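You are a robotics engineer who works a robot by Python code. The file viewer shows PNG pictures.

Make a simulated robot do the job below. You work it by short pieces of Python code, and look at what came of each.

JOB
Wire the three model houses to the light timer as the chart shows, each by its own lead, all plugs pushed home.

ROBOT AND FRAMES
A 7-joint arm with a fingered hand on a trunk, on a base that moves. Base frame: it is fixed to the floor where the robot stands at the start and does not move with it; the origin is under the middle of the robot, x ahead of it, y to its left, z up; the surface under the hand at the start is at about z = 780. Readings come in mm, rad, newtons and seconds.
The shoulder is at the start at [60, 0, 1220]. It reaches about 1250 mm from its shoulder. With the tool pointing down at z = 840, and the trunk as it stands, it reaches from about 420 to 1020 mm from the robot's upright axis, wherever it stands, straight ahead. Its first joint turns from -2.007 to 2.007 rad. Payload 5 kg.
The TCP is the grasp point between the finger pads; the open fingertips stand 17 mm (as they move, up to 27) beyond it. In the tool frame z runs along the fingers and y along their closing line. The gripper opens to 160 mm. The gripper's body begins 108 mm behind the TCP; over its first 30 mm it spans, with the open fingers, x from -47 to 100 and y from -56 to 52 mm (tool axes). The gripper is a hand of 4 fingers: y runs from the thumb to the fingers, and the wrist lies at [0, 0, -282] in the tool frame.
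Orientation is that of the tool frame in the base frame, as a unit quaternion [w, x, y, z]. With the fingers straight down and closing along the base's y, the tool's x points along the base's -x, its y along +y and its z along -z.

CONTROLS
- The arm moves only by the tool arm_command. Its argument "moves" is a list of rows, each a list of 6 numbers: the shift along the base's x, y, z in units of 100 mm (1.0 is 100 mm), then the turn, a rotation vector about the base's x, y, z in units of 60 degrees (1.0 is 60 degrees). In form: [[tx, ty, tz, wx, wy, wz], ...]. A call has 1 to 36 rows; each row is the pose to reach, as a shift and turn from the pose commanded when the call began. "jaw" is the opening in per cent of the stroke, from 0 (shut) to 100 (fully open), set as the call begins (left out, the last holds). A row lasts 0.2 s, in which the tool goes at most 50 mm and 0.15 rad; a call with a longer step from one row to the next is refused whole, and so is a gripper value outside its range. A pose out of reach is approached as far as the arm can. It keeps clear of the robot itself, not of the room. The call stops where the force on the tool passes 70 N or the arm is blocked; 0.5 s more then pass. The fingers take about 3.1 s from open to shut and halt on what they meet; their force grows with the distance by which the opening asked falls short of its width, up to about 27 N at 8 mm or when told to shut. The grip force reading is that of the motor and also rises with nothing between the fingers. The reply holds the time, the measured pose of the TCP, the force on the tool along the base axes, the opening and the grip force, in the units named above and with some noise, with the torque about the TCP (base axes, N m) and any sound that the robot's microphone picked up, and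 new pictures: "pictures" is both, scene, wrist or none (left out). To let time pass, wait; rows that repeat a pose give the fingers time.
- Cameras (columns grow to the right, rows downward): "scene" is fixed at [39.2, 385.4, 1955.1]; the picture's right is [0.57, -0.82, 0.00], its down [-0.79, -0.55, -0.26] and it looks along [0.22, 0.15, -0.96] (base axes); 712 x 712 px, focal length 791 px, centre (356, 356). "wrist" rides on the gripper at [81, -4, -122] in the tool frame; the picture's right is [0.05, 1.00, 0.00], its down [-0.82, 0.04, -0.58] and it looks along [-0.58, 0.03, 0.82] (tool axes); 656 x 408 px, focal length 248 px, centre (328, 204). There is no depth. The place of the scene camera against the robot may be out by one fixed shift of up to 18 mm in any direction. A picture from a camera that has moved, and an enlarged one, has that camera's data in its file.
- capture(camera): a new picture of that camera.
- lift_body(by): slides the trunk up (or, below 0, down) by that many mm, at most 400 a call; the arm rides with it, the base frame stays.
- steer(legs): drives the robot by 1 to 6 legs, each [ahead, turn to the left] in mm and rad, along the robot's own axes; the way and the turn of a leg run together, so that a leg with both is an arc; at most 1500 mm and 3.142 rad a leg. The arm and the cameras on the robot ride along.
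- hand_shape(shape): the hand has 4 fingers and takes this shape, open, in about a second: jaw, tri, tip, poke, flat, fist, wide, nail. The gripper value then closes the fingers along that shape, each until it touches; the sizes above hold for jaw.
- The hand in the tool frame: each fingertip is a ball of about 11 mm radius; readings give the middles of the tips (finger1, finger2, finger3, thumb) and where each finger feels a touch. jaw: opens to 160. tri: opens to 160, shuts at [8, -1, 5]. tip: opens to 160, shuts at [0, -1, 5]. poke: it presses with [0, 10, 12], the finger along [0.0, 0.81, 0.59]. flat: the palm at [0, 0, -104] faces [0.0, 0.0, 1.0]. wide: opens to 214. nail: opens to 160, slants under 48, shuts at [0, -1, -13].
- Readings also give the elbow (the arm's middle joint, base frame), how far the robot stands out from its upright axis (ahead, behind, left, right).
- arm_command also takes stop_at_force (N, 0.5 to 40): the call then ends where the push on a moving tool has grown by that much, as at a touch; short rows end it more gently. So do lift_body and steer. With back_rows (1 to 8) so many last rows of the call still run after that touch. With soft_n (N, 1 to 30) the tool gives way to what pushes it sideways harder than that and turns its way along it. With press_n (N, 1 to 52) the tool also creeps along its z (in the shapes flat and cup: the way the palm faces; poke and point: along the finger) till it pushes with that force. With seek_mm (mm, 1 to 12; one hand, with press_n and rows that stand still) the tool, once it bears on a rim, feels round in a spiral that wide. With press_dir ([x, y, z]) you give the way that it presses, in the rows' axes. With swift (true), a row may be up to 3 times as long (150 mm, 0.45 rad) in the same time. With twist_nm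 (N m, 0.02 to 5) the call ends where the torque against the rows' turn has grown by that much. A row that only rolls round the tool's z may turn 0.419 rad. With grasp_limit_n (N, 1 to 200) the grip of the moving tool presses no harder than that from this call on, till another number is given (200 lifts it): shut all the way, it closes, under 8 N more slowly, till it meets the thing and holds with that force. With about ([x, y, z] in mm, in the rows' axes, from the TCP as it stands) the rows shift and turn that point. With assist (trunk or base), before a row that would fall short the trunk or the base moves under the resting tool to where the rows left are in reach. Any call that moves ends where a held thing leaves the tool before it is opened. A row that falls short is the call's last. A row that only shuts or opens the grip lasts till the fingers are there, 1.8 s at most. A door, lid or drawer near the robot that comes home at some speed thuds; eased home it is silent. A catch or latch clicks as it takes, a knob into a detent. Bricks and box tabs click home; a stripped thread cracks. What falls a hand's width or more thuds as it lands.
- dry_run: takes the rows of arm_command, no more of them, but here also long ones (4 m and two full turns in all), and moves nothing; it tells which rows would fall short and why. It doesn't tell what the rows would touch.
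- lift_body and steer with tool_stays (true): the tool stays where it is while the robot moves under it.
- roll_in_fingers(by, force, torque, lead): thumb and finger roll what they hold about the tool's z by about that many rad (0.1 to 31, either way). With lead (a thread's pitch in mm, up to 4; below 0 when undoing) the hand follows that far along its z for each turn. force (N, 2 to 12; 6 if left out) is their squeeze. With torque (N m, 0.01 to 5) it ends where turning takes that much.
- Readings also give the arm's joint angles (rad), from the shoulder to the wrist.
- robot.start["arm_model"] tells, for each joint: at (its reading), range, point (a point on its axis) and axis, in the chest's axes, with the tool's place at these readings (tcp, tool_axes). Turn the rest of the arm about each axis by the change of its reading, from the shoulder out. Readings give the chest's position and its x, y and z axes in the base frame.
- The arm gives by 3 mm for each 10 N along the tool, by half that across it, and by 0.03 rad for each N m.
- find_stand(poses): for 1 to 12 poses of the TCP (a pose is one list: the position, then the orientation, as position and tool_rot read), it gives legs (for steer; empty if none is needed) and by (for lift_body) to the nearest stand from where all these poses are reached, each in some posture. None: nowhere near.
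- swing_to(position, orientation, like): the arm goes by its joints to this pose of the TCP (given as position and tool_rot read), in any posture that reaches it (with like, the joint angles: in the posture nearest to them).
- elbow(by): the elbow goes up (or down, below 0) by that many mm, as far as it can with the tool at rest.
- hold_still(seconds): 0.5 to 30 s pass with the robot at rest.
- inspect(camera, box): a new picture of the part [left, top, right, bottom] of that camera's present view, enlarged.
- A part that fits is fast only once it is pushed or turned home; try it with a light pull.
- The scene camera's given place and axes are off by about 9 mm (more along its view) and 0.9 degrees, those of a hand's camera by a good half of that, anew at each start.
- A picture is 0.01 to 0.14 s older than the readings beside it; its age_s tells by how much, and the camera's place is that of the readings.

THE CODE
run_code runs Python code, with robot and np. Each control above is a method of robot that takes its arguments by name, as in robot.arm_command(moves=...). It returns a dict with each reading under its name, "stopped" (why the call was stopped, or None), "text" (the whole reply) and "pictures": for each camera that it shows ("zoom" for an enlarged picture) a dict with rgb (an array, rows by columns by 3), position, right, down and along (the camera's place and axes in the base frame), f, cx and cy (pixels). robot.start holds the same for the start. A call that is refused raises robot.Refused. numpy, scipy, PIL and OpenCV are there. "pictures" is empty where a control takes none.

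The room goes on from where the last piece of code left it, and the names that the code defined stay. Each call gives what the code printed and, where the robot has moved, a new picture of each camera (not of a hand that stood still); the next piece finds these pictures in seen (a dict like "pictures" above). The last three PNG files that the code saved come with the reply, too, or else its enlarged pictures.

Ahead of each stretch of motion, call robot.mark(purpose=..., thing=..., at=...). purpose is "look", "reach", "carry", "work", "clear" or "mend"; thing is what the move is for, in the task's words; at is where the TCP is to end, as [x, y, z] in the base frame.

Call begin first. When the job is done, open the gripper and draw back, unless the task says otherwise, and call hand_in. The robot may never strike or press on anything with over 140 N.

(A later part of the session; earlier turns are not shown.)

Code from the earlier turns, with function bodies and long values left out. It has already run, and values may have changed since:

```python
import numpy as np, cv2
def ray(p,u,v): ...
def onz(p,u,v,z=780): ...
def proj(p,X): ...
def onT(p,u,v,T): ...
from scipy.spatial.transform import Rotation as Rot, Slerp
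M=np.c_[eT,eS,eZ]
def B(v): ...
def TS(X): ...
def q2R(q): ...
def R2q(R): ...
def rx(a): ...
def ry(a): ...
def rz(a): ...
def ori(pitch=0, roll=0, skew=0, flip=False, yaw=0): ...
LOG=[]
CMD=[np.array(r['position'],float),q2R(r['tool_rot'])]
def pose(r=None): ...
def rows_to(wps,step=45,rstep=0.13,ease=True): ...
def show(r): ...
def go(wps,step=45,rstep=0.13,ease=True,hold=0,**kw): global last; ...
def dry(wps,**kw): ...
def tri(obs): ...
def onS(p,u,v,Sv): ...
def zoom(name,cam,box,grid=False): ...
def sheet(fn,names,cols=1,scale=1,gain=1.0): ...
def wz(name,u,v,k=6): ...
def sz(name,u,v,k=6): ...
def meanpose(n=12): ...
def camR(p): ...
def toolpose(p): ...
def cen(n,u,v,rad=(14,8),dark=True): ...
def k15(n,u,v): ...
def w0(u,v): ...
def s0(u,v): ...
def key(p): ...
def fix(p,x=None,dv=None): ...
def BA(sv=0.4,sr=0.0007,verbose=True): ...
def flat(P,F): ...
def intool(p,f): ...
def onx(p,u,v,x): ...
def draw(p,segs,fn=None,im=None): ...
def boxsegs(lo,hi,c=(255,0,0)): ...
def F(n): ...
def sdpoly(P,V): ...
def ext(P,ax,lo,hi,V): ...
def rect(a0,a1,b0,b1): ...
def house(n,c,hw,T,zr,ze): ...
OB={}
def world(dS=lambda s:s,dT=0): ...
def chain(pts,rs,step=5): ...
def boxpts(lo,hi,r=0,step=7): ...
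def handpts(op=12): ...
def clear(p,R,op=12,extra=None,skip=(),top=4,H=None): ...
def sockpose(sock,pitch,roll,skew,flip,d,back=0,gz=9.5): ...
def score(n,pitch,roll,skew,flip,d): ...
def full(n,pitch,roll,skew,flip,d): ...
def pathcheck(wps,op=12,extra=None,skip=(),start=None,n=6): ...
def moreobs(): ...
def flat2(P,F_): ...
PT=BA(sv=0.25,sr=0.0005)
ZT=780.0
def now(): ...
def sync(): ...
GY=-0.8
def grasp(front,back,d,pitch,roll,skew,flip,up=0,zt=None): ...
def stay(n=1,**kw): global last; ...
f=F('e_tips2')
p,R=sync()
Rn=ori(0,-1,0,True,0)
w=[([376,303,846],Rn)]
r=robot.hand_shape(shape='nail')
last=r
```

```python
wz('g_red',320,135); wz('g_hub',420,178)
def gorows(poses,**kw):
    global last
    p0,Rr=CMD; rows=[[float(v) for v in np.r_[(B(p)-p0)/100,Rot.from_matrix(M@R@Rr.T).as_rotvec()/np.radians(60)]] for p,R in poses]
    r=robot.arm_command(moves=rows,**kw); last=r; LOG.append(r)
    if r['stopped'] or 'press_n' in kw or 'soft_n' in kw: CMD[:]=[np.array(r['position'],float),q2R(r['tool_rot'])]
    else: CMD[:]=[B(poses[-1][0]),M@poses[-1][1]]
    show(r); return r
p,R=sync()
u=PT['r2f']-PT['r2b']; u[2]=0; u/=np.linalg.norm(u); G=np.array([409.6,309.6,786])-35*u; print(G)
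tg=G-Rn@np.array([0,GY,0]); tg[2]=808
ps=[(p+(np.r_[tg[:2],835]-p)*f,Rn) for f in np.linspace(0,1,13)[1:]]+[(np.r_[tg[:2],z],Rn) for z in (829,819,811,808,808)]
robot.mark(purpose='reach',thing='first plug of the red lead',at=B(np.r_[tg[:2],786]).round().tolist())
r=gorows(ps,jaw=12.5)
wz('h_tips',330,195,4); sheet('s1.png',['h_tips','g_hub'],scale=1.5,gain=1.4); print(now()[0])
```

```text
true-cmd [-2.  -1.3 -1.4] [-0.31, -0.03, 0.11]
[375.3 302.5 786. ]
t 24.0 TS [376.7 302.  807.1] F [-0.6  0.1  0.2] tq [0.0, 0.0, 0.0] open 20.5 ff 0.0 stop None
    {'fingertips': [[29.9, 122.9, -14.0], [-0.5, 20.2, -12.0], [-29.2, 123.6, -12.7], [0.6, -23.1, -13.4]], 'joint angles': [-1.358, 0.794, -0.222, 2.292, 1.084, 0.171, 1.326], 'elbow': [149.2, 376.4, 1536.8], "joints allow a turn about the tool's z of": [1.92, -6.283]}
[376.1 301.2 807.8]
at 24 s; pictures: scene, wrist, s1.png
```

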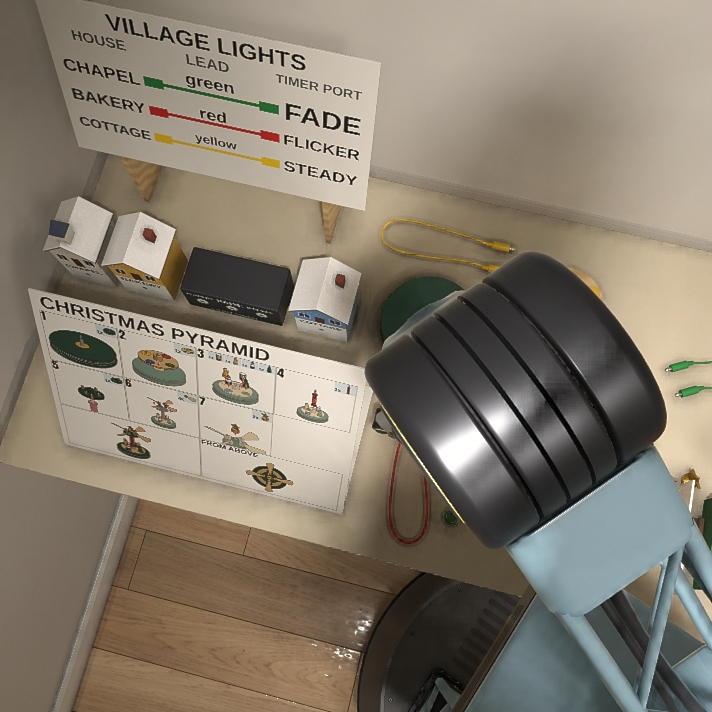

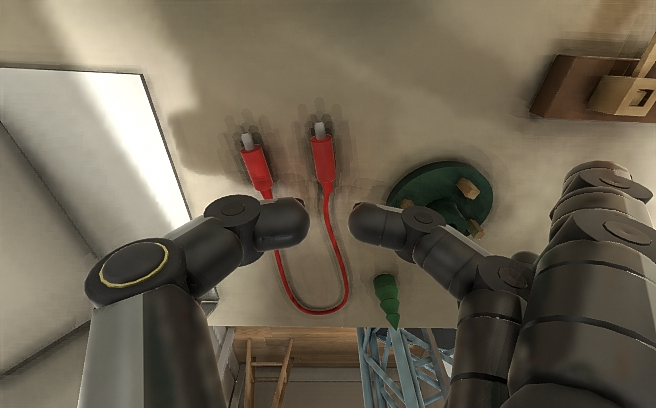

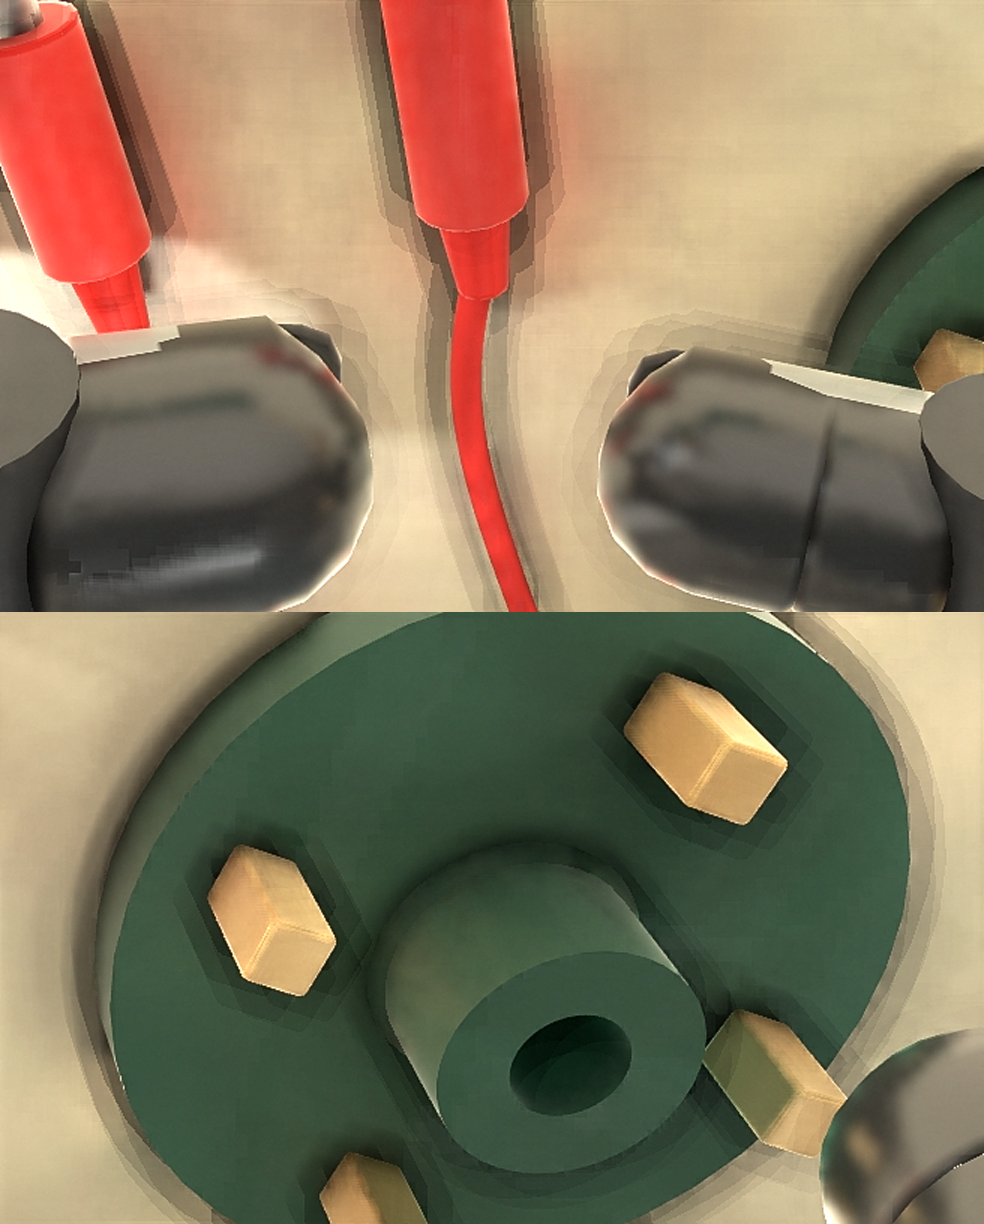

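```python
p,R=sync()
fr=np.array([409.6,309.6,786]); 
f=F('g_red'); 
pg,Rg=grasp(fr,PT['r2b']+[0,-0.3,0],18,0,-1.2,0,True); print(pg,clear(pg,Rg,16,top=6))
pg,Rg=grasp(fr,PT['r2b']+[0,-0.3,0],18,0,-1.2,-8,True); print(pg,clear(pg,Rg,16,top=6))
robot.mark(purpose='mend',thing='first plug of the red lead',at=B(pg+[0,0,44]).round().tolist())
r=go([(pg+[0,0,44],Rg)],step=25)
r=robot.hand_shape(shape='tip'); last=r; show(r)
```

```text
true-cmd [ 0.8 -0.5 -0.2] [0.12, 0.13, 0.14]
[392.  305.6 799.8] [(-4.0, 'f1', 'blades'), (1.7, 'f1', 'bsock'), (3.2, 'f2', 'table'), (3.7, 'th', 'table'), (8.1, 'f3', 'hub'), (9.7, 'f1', 'rack')]
[391.9 305.5 799.9] [(-1.7, 'f1', 'bsock'), (3.2, 'f2', 'table'), (3.5, 'f3', 'hub'), (3.7, 'th', 'table'), (6.6, 'f2', 'hub'), (9.8, 'f1', 'rack')]
t 25.0 TS [393.2 306.9 844.3] F [0.4 0.7 0.1] tq [0.02, 0.05, 0.0] open 20.2 ff 0.0 stop None
    {'fingertips': [[30.4, 125.3, -14.8], [-0.5, 20.2, -12.0], [-29.8, 125.6, -14.7], [0.6, -23.1, -13.4]], 'joint angles': [-1.484, 0.745, -0.384, 2.274, 0.965, 0.298, 1.412], 'elbow': [106.9, 366.0, 1560.3], "joints allow a turn about the tool's z of": [1.745, -6.283]}
t 25.9 TS [392.9 306.9 844.2] F [-0.4  0.4 -0.3] tq [-0.03, 0.0, 0.0] open 156.5 ff 0.1 stop None
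    {'fingertips': [[30.4, 125.3, -14.8], [0.4, 82.8, 8.0], [-29.8, 125.6, -14.7], [-0.1, -89.3, 5.0]], 'joint angles': [-1.484, 0.745, -0.386, 2.274, 0.967, 0.297, 1.414], 'elbow': [106.9, 366.0, 1560.3]}
at 26 s; pictures: scene, wrist
```

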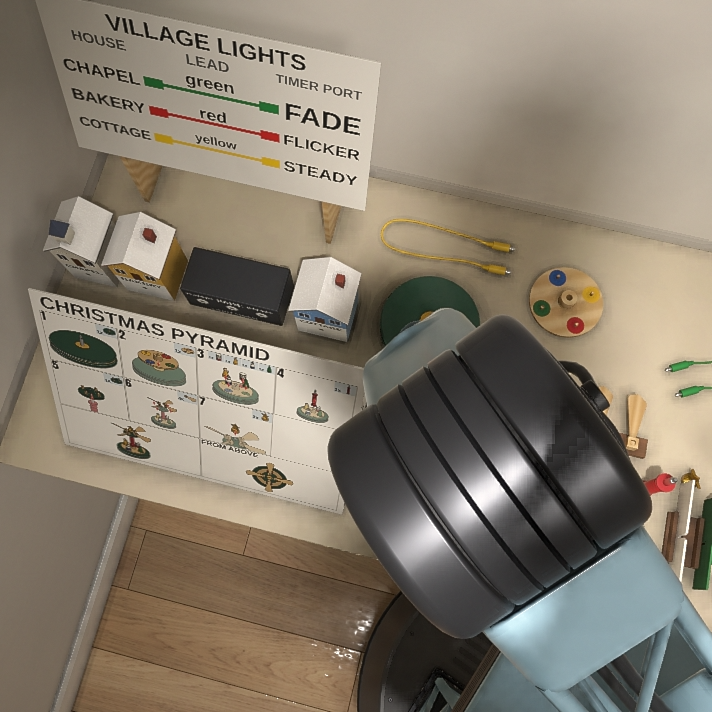

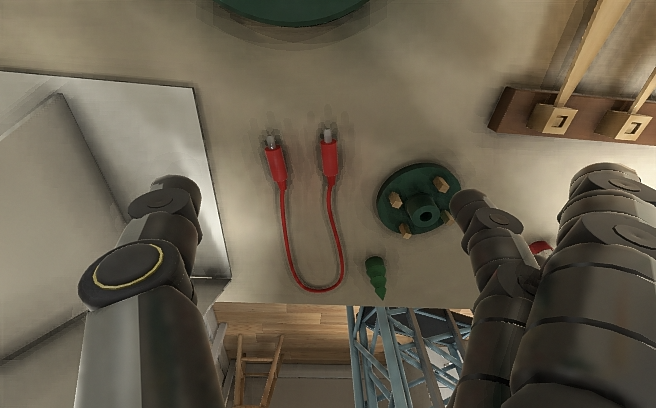

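```python
OB['bsock']=(2,ZT,808,rect(433,451,-5,179)); OB['blades']=(2,ZT,818,rect(460,530,-15,186))
p,R=sync()
pg,Rg=grasp(fr,PT['r2b']+[0,-0.3,0],20,0.5,-1.2,-1,True); print(pg,clear(pg,Rg,16,top=6))
def lerp(a,b,f): return (np.array(a[0])*(1-f)+np.array(b[0])*f, Rot.from_rotvec(Rot.from_matrix(b[1]@a[1].T).as_rotvec()*f).as_matrix()@a[1])
ps=[lerp((p,R),(pg+[0,0,34],Rg),f) for f in np.linspace(0,1,13)[1:]]+[(pg+[0,0,z],Rg) for z in (28,20,14,12,12)]
robot.mark(purpose='reach',thing='first plug of the red lead',at=B(pg).round().tolist())
r=gorows(ps,jaw=10.5)
p,R=sync(); print(p-pg)
r=go([(pg+[0,0,-0.5],Rg)],step=5,hold=2); print(now()[0]-pg)
wz('d_tips',330,185,5); sheet('s1.png',['d_tips'],scale=1.5,gain=1.3)
```

```text
true-cmd [1.2 2.6 0.9] [-0.1, 0.09, -0.37]
[390.  305.2 799.9] [(1.8, 'f1', 'bsock'), (3.3, 'f2', 'table'), (3.8, 'th', 'table'), (7.3, 'f3', 'hub'), (8.1, 'f2', 'hub'), (8.5, 'f1', 'blades')]
t 29.8 TS [389.6 303.2 811.8] F [-0.1 -0.1  0.2] tq [0.02, -0.02, -0.03] open 16.5 ff 0.1 stop None
    {'fingertips': [[30.4, 125.3, -14.8], [-0.2, 19.1, 7.2], [-29.8, 125.6, -14.7], [0.0, -20.9, 3.8]], 'joint angles': [-1.344, 0.789, -0.222, 2.274, 0.99, 0.169, 1.239], 'elbow': [154.3, 373.0, 1543.5], "joints allow a turn about the tool's z of": [2.094, -6.283]}
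true-cmd [-0.7 -0.7 -0.2] [0.27, 0.08, 0.17]
[-0.7 -0.7 11.8]
t 31.1 TS [390.  303.7 799.4] F [0.1 0.6 2.5] tq [0.08, 0.04, 0.02] open 16.1 ff 0.0 stop None
    {'mean force': [0.12, 0.16, 2.07], 'fingertips': [[30.4, 125.3, -14.8], [-0.2, 19.1, 7.2], [-29.8, 125.6, -14.7], [0.0, -20.9, 3.8]], 'touch': [None, None, None, [-5.8, -22.9, 18.9]], 'joint angles': [-1.335, 0.813, -0.206, 2.262, 0.997, 0.15, 1.234], 'elbow': [158.1, 380.0, 1533.1], "joints allow a turn about the tool's z of": [2.094, -6.283]}
[ 0.4 -0.8  1.3]
at 31 s; pictures: scene, wrist, s1.png
```

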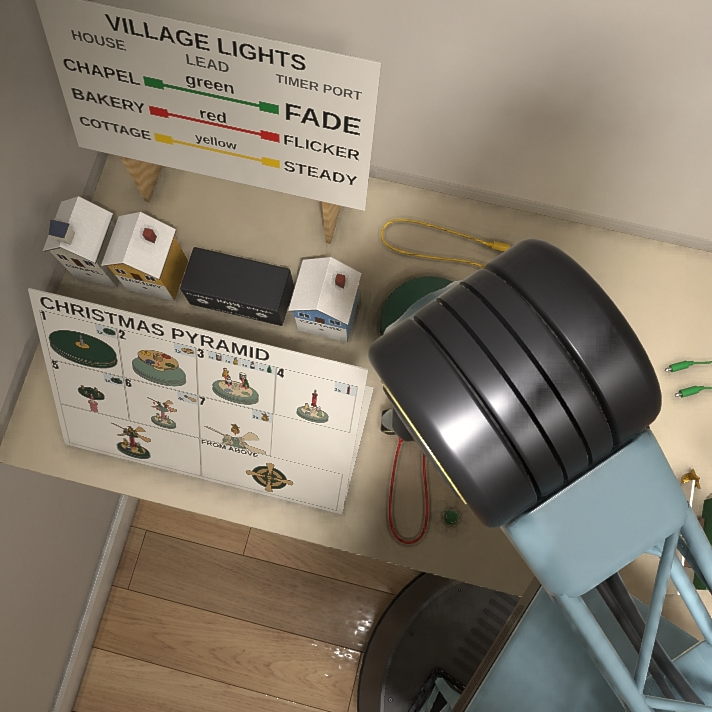

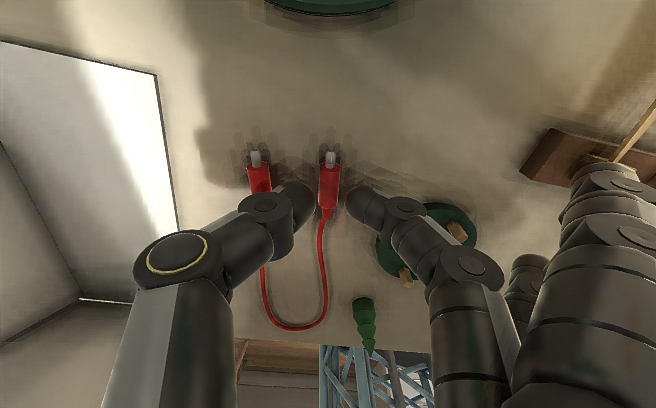

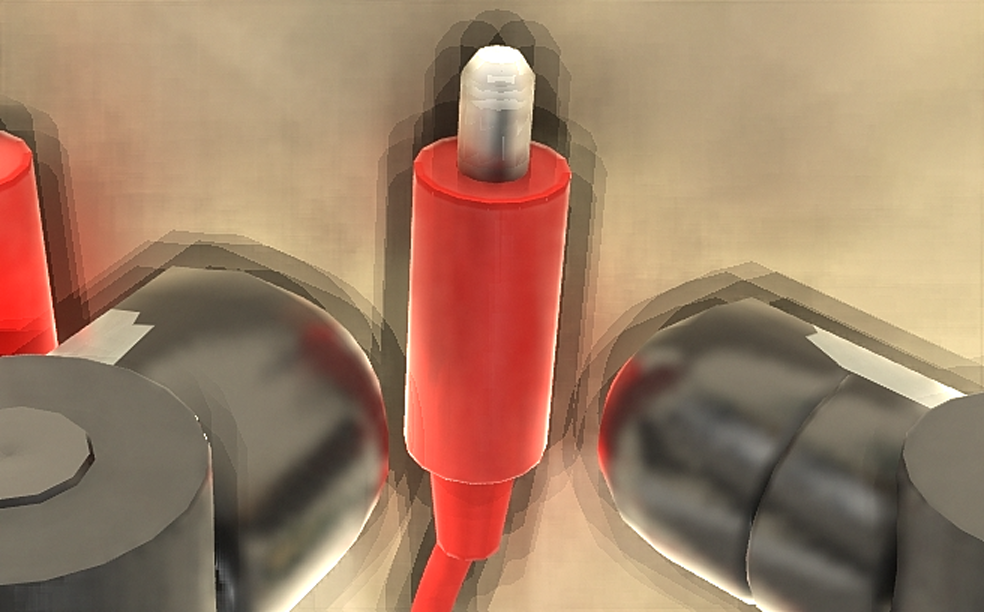

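```python
r=stay(3,jaw=2.6,grasp_limit_n=4)
wz('e_tips',330,185,5); sheet('s1.png',['e_tips'],scale=1.5,gain=1.3); print(now()[0]-pg)
```

```text
t 32.6 TS [389.7 303.5 799.2] F [-0.4 -0.2  1.7] tq [-0.01, -0.02, 0.0] open 5.7 ff 3.8 stop None
    {'mean force': [-0.07, 0.38, 2.07], 'fingertips': [[30.6, 111.2, -4.0], [-0.3, 11.9, 6.0], [-29.7, 106.4, -1.8], [-0.2, -15.8, 3.5]], 'touch': [None, [-0.3, 3.9, 10.3], None, [-0.7, -8.1, 11.5]], 'joint angles': [-1.335, 0.815, -0.206, 2.262, 0.997, 0.152, 1.236], 'elbow': [158.1, 380.0, 1533.1], "joints allow a turn about the tool's z of": [2.094, -6.283]}
[ 0.2 -1.   1.2]
at 33 s; pictures: scene, wrist, s1.png
```

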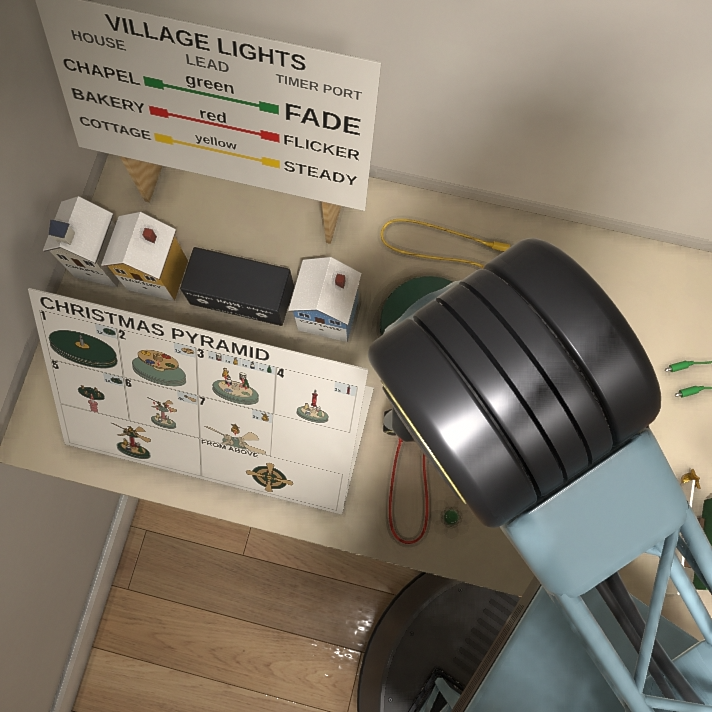

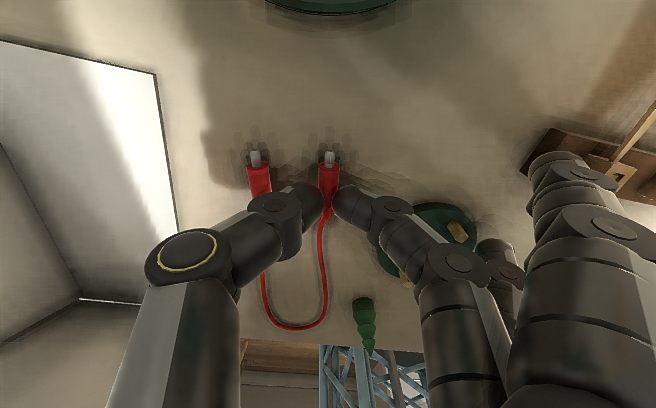

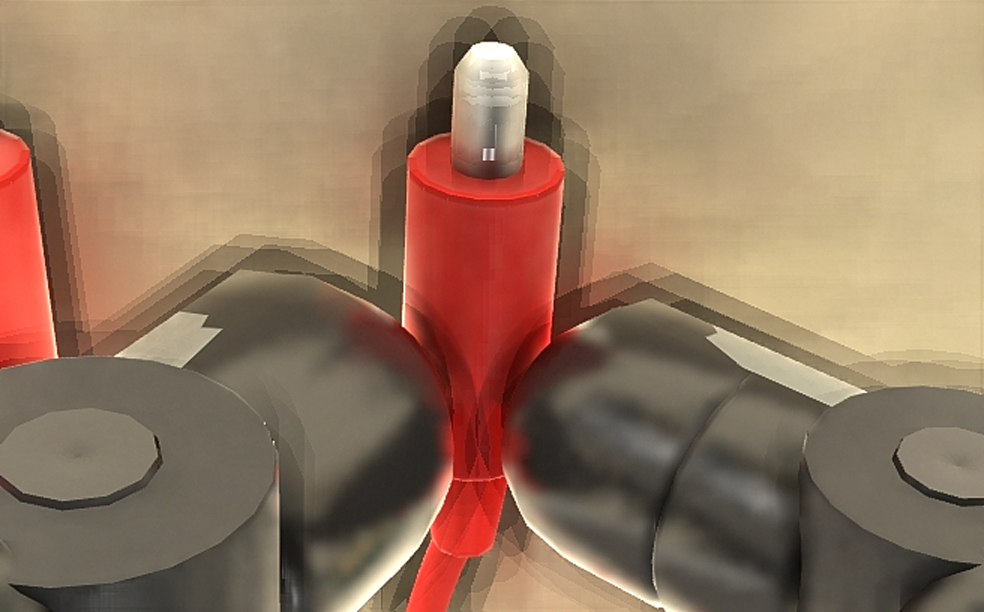

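```python
p,R=now()
robot.mark(purpose='carry',thing='first plug of the red lead',at=B(p+[0,0,10]).round().tolist())
r=go([(TS(CMD[0])+[0,0,12],M.T@CMD[1])],step=4,hold=2); print(now()[0]-pg)
wz('e_tips2',330,185,5); sheet('s1.png',['e_tips2'],scale=1.5,gain=1.3)
```

```text
t 34.0 TS [390.  303.4 806.9] F [ 0.4 -0.1 -0.2] tq [0.02, -0.02, -0.01] open 5.0 ff 0.0 stop stopped in row 5: the held thing left the tool; the commanded pose is now the measured one
    {'fingertips': [[30.1, 124.4, -13.9], [-0.5, 11.7, 6.6], [-29.7, 122.2, -11.7], [0.1, -14.5, 4.3]], 'joint angles': [-1.358, 0.799, -0.23, 2.269, 0.988, 0.169, 1.248], 'elbow': [150.3, 378.5, 1537.2], "joints allow a turn about the tool's z of": [2.094, -6.283], 'stopped in row 5': 'the held thing left the tool; the commanded pose is now the measured one'}
[ 0.2 -0.3  7.3]
at 34 s; pictures: scene, wrist, s1.png
```

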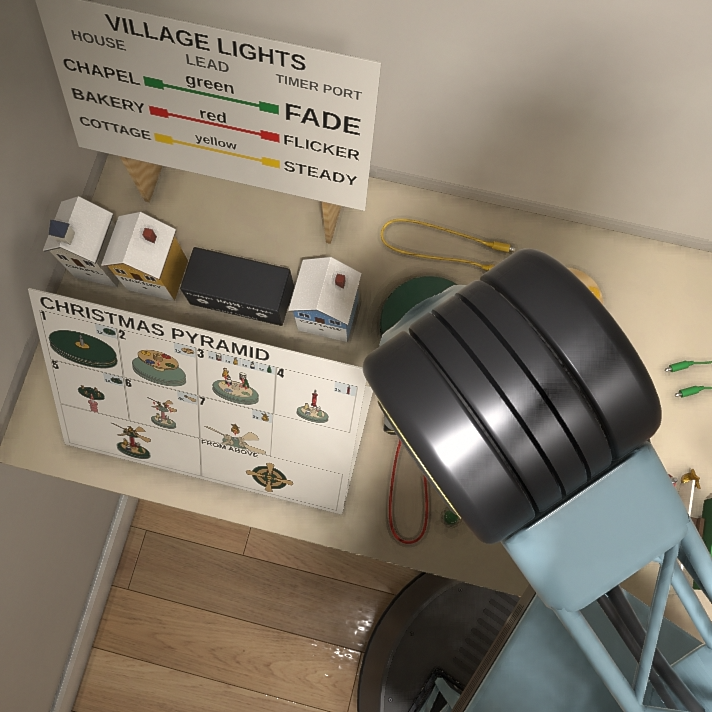

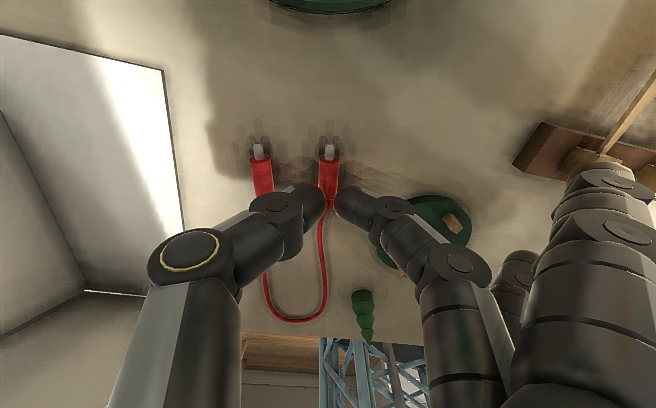

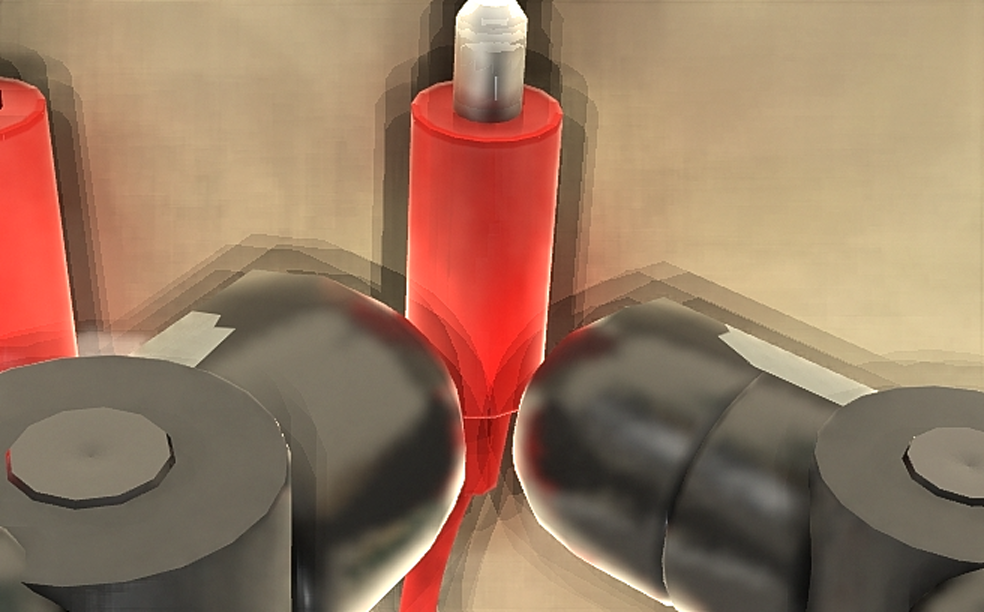

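```python
p,R=sync()
Rp=ori(-1,-3,0,True,5)
def at(G,R,z,off=(0,GY,4.9)):
    q=np.array([G[0],G[1],0.])-R@np.array(off); q[2]=z; return q
w=[(p+[0,3,9],R),(at((366,338),Rp,815),Rp),(at((364.2,341.6),Rp,812),Rp),(at((364.2,341.6),Rp,802.6),Rp)]
w2=[(at((395,345.5),Rp,802.6),Rp),(at((423,344),Rp,802.6),Rp)]
print(pathcheck(w+w2,5,skip=('table',)))
robot.mark(purpose='reach',thing='plug of the red lead',at=B(w[-1][0]).round().tolist())
r=go(w,step=12,hold=1); print(now()[0]-w[-1][0])
wz('e_tips',330,185,5); sheet('s1.png',['e_tips'],scale=1.5,gain=1.3)
```

```text
true-cmd [0.2 1.5 0.3] [0.05, 0.05, -0.1]
[(11.3, 'f1', 'blades', np.float64(0.5)), (0.4, 'palm', 'placard', np.float64(1.0)), (-3.2, 'palm', 'placard', np.float64(1.0)), (-2.6, 'palm', 'placard', np.float64(1.0)), (-3.2, 'palm', 'placard', np.float64(0.6)), (5.2, 'wrist', 'placard', np.float64(0.25))]
t 35.9 TS [364.  339.7 803.1] F [ 0.4 -0.1  0.6] tq [-0.01, 0.0, -0.01] open 5.4 ff 0.1 stop None
    {'fingertips': [[29.4, 124.6, -14.7], [-0.5, 11.7, 6.6], [-29.7, 122.2, -11.7], [0.1, -14.5, 4.3]], 'joint angles': [-1.559, 0.843, -0.356, 2.218, 0.981, 0.291, 1.466], 'elbow': [79.7, 402.0, 1520.4], "joints allow a turn about the tool's z of": [1.222, -6.283]}
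[-1.1 -0.4  2.3]
at 36 s; pictures: scene, wrist, s1.png
```

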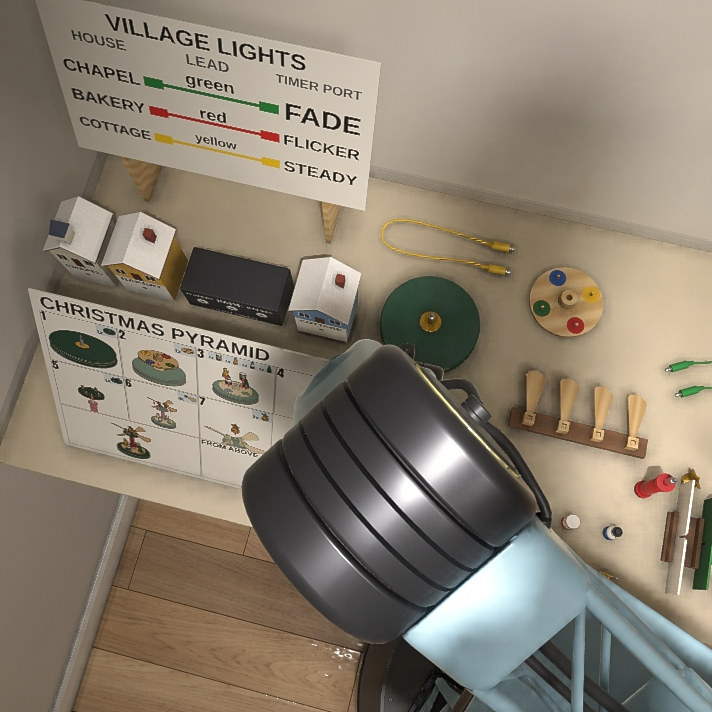

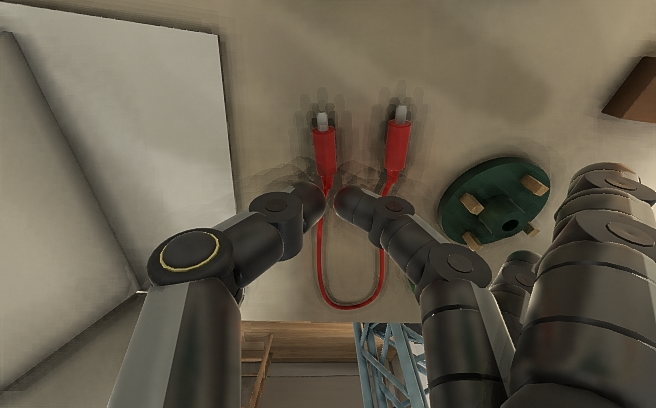

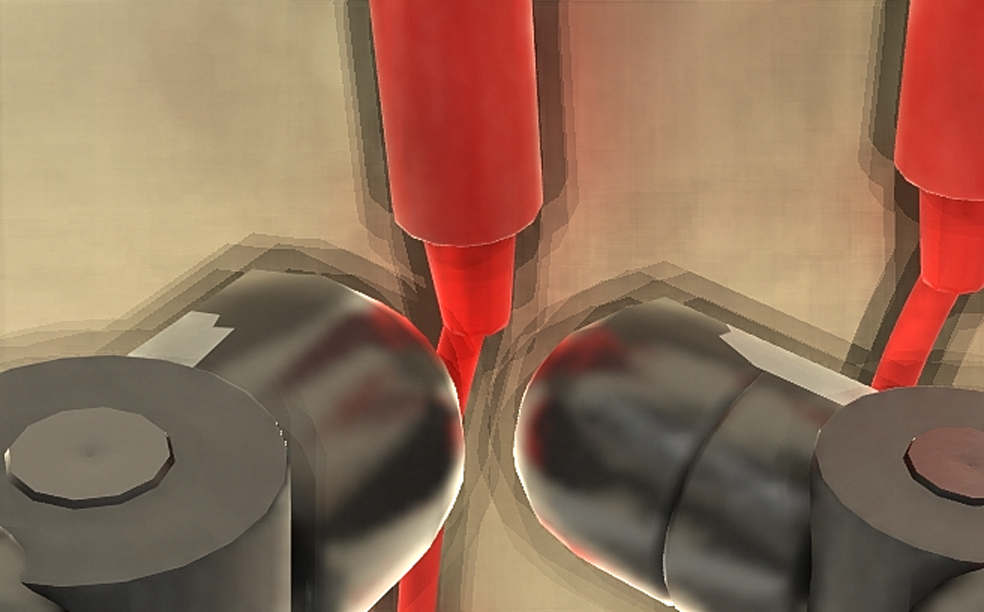

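```python
p,R=sync()
Rp=ori(-1,-2.5,0,True,5)
robot.mark(purpose='work',thing='plug of the red lead',at=B([423,344,802]).round().tolist())
ps=[(at((364,341.8),Rp,803),Rp),(at((364.5,341.9),Rp,802),Rp),(at((366,342.2),Rp,802),Rp)]+[(at((T_,S_),Rp,802),Rp) for T_,S_ in((371,343.2),(379,344.5),(388,345.5),(397,346),(406,346),(414,345.7),(420,345.3),(423,345),(423,345))]
r=gorows(ps,jaw=0.6); print(now()[0])
wz('e_tips',330,165,4); sheet('s1.png',['e_tips'],scale=1.5,gain=1.3)
```

```text
true-cmd [-1.1 -0.4  2.3] [-0.13, -0.1, -0.03]
t 38.6 TS [424.4 342.2 800. ] F [-1.5 -1.9  4.2] tq [-0.46, 0.08, -0.13] open 0.0 ff 4.2 stop None
    {'fingertips': [[30.1, 105.3, -1.2], [0.1, 7.0, 4.8], [-29.1, 111.7, -5.1], [0.6, -10.1, 3.1]], 'touch': [None, None, [-26.5, 111.2, 2.0], None], 'joint angles': [-1.518, 0.89, -0.422, 2.112, 0.911, 0.386, 1.478], 'elbow': [97.9, 409.3, 1506.5], "joints allow a turn about the tool's z of": [1.745, -6.283]}
[423.9 342.5 801.7]
at 39 s; pictures: scene, wrist, s1.png
```

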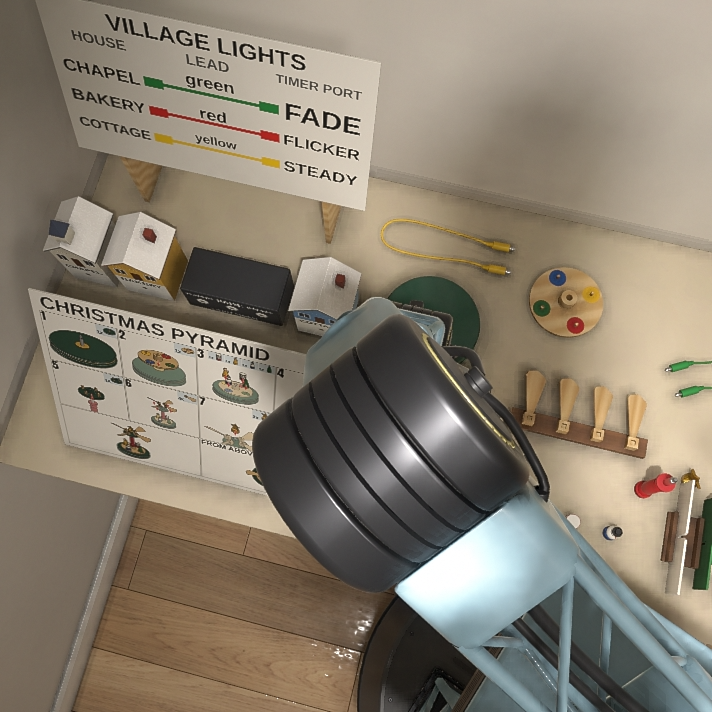

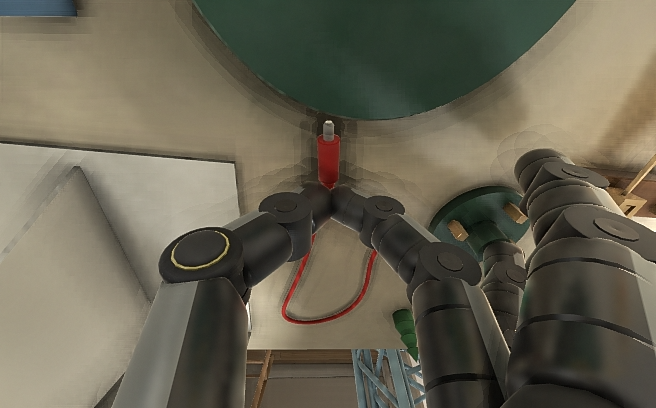

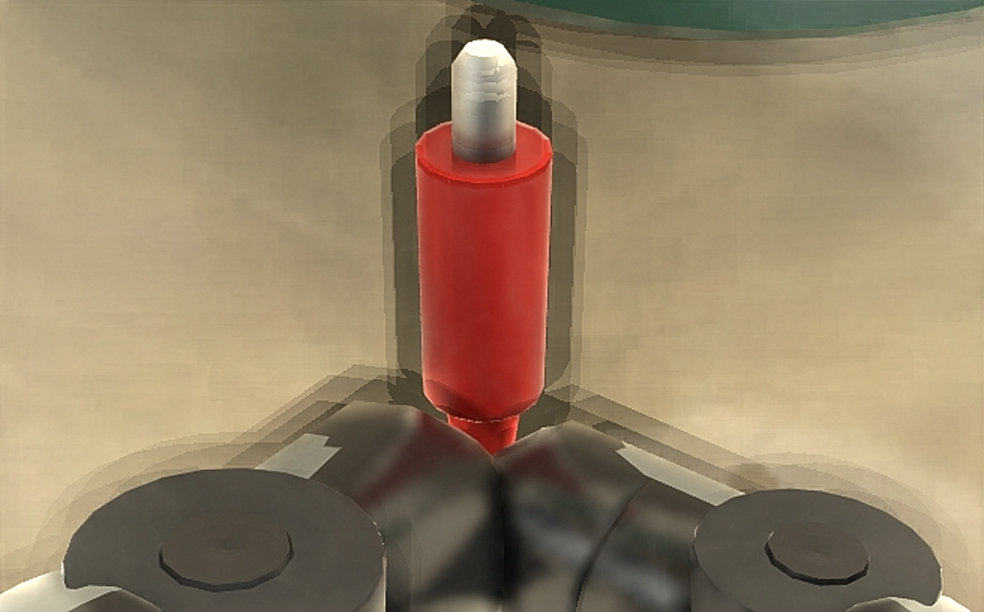

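```python
wz('i_hub',478,222,5); wz('i_rack',610,195,5); sheet('s1.png',['i_hub','i_rack'],scale=1.5,gain=1.7)
print('plug',TS(onz(F('e_tips'),484/1.5,152/1.5,786)),TS(onz(F('e_tips'),485/1.5,395/1.5,786)))
p,R=now(); print('touch',p+R@np.array(last['touch'][2]))
for n,u,v in (('p1',268,296),('p2',414,259),('p3',458,406),('p4',311,443)): print(n,TS(onz(F('s_hub'),u+2,v-3,799)))
print(TS(tri([(F('s_hub'),270,293),(F('g_hub'),290/1.5,(957-612)/1.5)])[0]),TS(tri([(F('s_hub'),416,256),(F('g_hub'),740/1.5,(783-612)/1.5)])[0]))
```

```text
plug [458.2 347.6 786. ] [433.4 344.2 786. ]
touch [406.7 229.6 806.7]
p1 [368.4 252.1 799. ]
p2 [385.5 220.2 799. ]
p3 [353.7 203.  799. ]
p4 [336.7 234.9 799. ]
[368.  251.9 802. ] [385.  220.2 802.6]
at 39 s; pictures: s1.png
```

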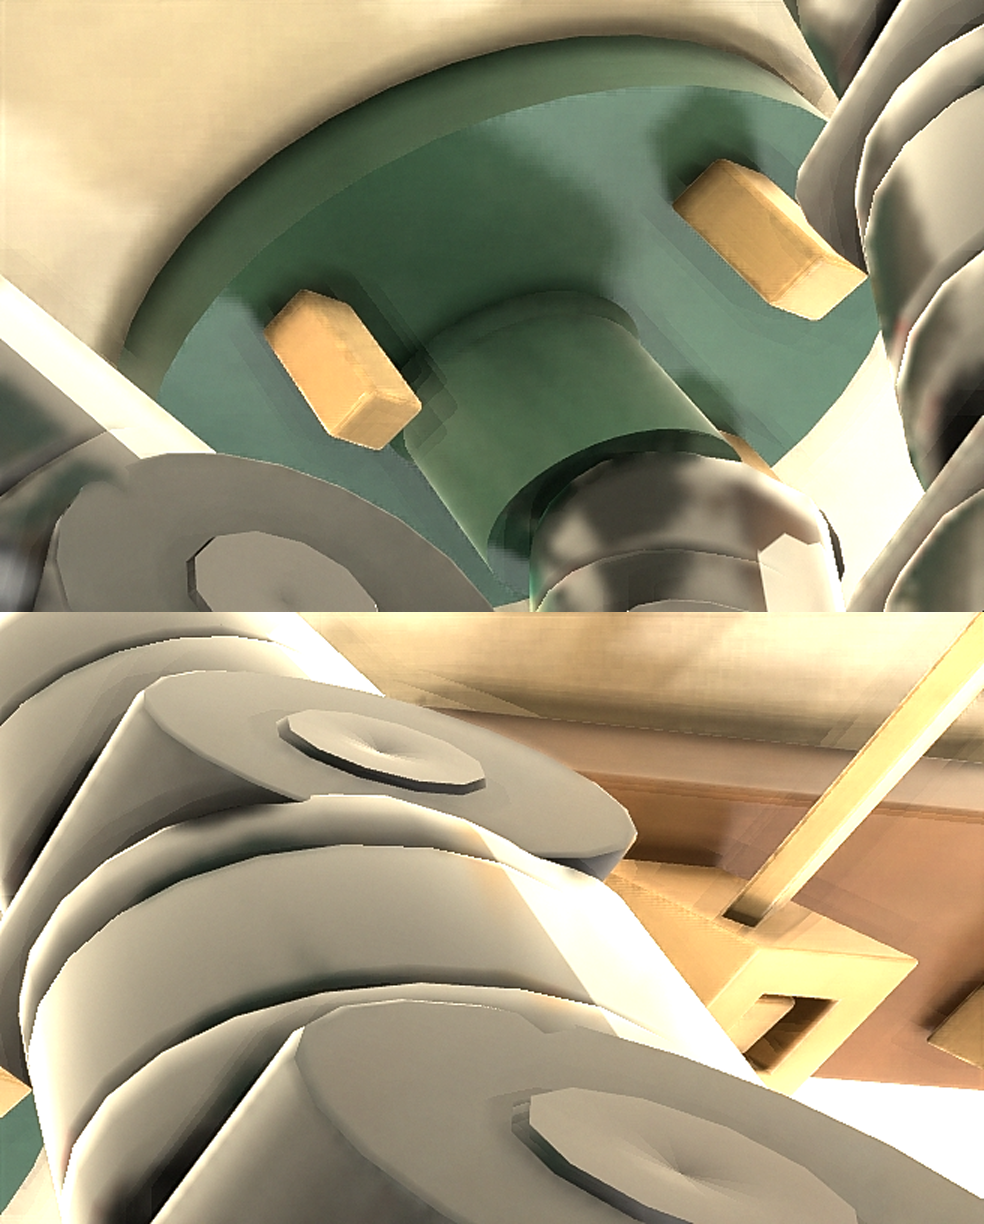

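```python
a_=TS(onz(F('i_hub'),378/1.5,420/1.5,802.3)); b_=TS(onz(F('i_hub'),820/1.5,288/1.5,802.3)); print(a_,b_)
a0=np.array([368,251.9]); b0=np.array([385,220.2])
def ang(v): return np.degrees(np.arctan2(v[1],v[0]))
dth=ang(b_-a_)-ang(b0-a0); cc=a_[:2]+rz(dth)[:2,:2]@(np.array([360.7,227.8])-a0); print('turn',dth,'centre',cc,'shift',cc-[360.7,227.8])
print('blade',TS(onz(F('i_rack'),778/1.5,(1033-612)/1.5,807.4)),PT['blade'])
```

```text
[408.7 254.8 802.3] [426.3 223.7 802.3]
turn 1.2095993420639815 centre [402.  230.6] shift [41.3  2.8]
blade [442.4 167.8 807.4] [441.4 170.2 807.4]
at 39 s; pictures: none, as the robot has not moved
```

```python
c0=TS(CMD[0]); Rc=M.T@CMD[1]
robot.mark(purpose='mend',thing='hub of the pyramid',at=B(c0+[-41.5,-2.5,0]).round().tolist())
r=go([(c0+[-42,-2.5,0],Rc)],step=8,hold=1); p,R=now(); print(p, p+R@np.array(r['fingertips'][2]))
wz('i_hub2',478,222,5); wz('i_plug',330,80,5); sheet('s1.png',['i_hub2','i_plug'],scale=1.5,gain=1.5)
```

```text
t 40.4 TS [383.1 340.1 801.7] F [ 2.8 -0.2  4.8] tq [-0.47, 0.1, 0.23] open 0.0 ff 4.1 stop None
    {'fingertips': [[30.1, 105.3, -1.2], [0.1, 7.0, 4.8], [-29.3, 110.7, -4.2], [0.6, -10.1, 3.1]], 'touch': [None, None, [-32.1, 110.6, 2.8], None], 'joint angles': [-1.539, 0.859, -0.374, 2.183, 0.946, 0.321, 1.47], 'elbow': [89.8, 404.0, 1516.8], "joints allow a turn about the tool's z of": [1.571, -6.283]}
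[382.2 340.2 803. ] [363.  227.8 814.1]
at 40 s; pictures: scene, wrist, s1.png
```

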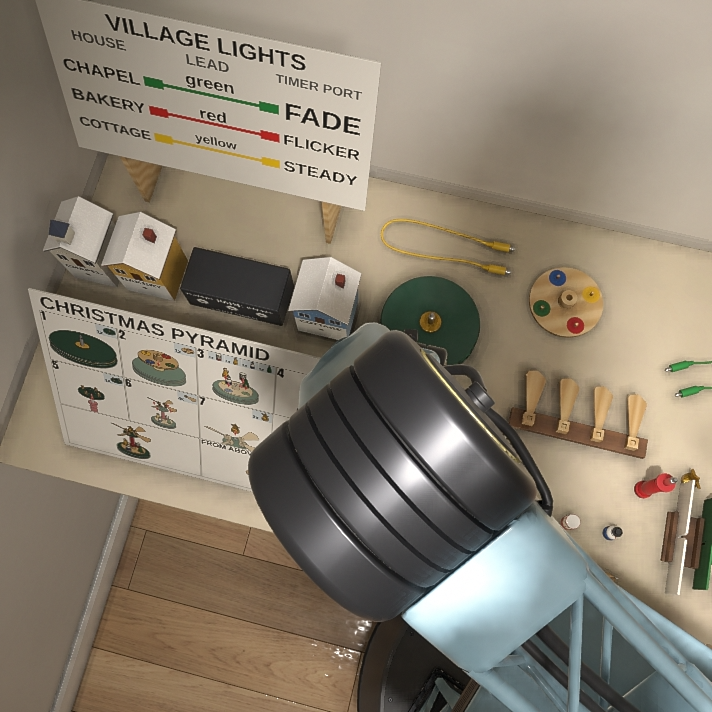

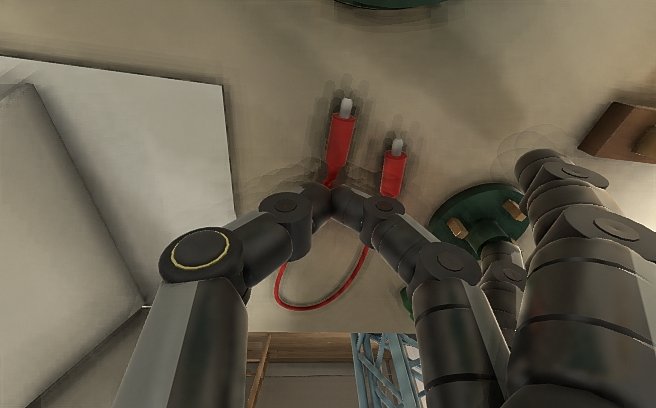

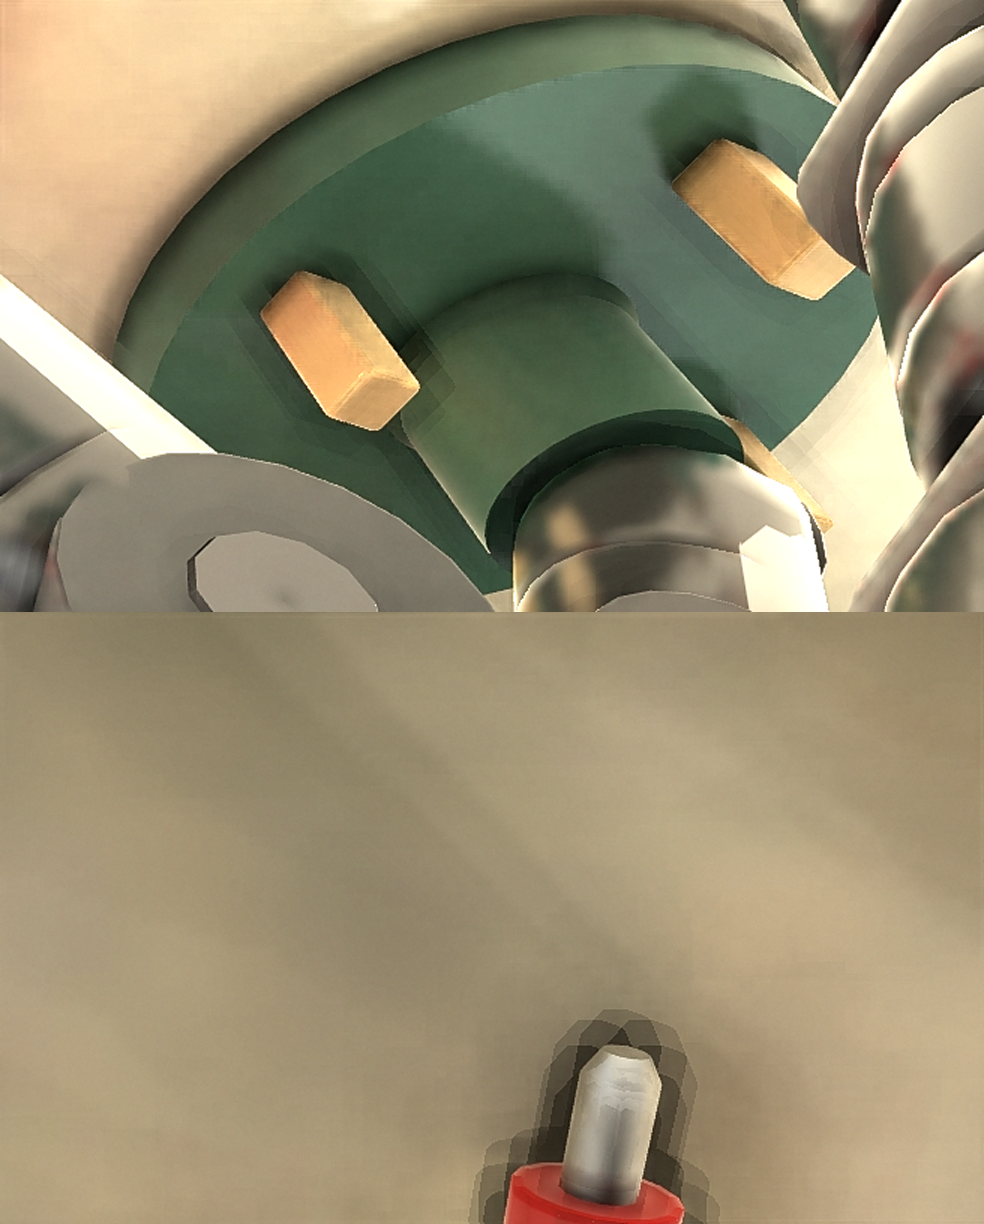

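```python
r=stay(4,jaw=2.4)
wz('j_red',355,150,4); wz('j_hub',478,222,5); sheet('s1.png',['j_red','j_hub'],scale=1.5,gain=1.5); print(now()[0])
```

```text
t 41.9 TS [383.  340.3 800.2] F [-0.1 -0.2  0.7] tq [-0.02, 0.01, -0.05] open 4.5 ff 0.2 stop None
    {'mean force': [0.54, 0.34, 1.29], 'fingertips': [[29.8, 125.2, -15.0], [-0.4, 11.4, 6.1], [-29.7, 124.5, -14.9], [0.2, -15.8, 3.9]], 'joint angles': [-1.513, 0.853, -0.346, 2.19, 0.965, 0.298, 1.449], 'elbow': [96.7, 403.0, 1519.4], "joints allow a turn about the tool's z of": [1.571, -6.283]}
[381.9 340.7 800.3]
at 42 s; pictures: scene, wrist, s1.png
```

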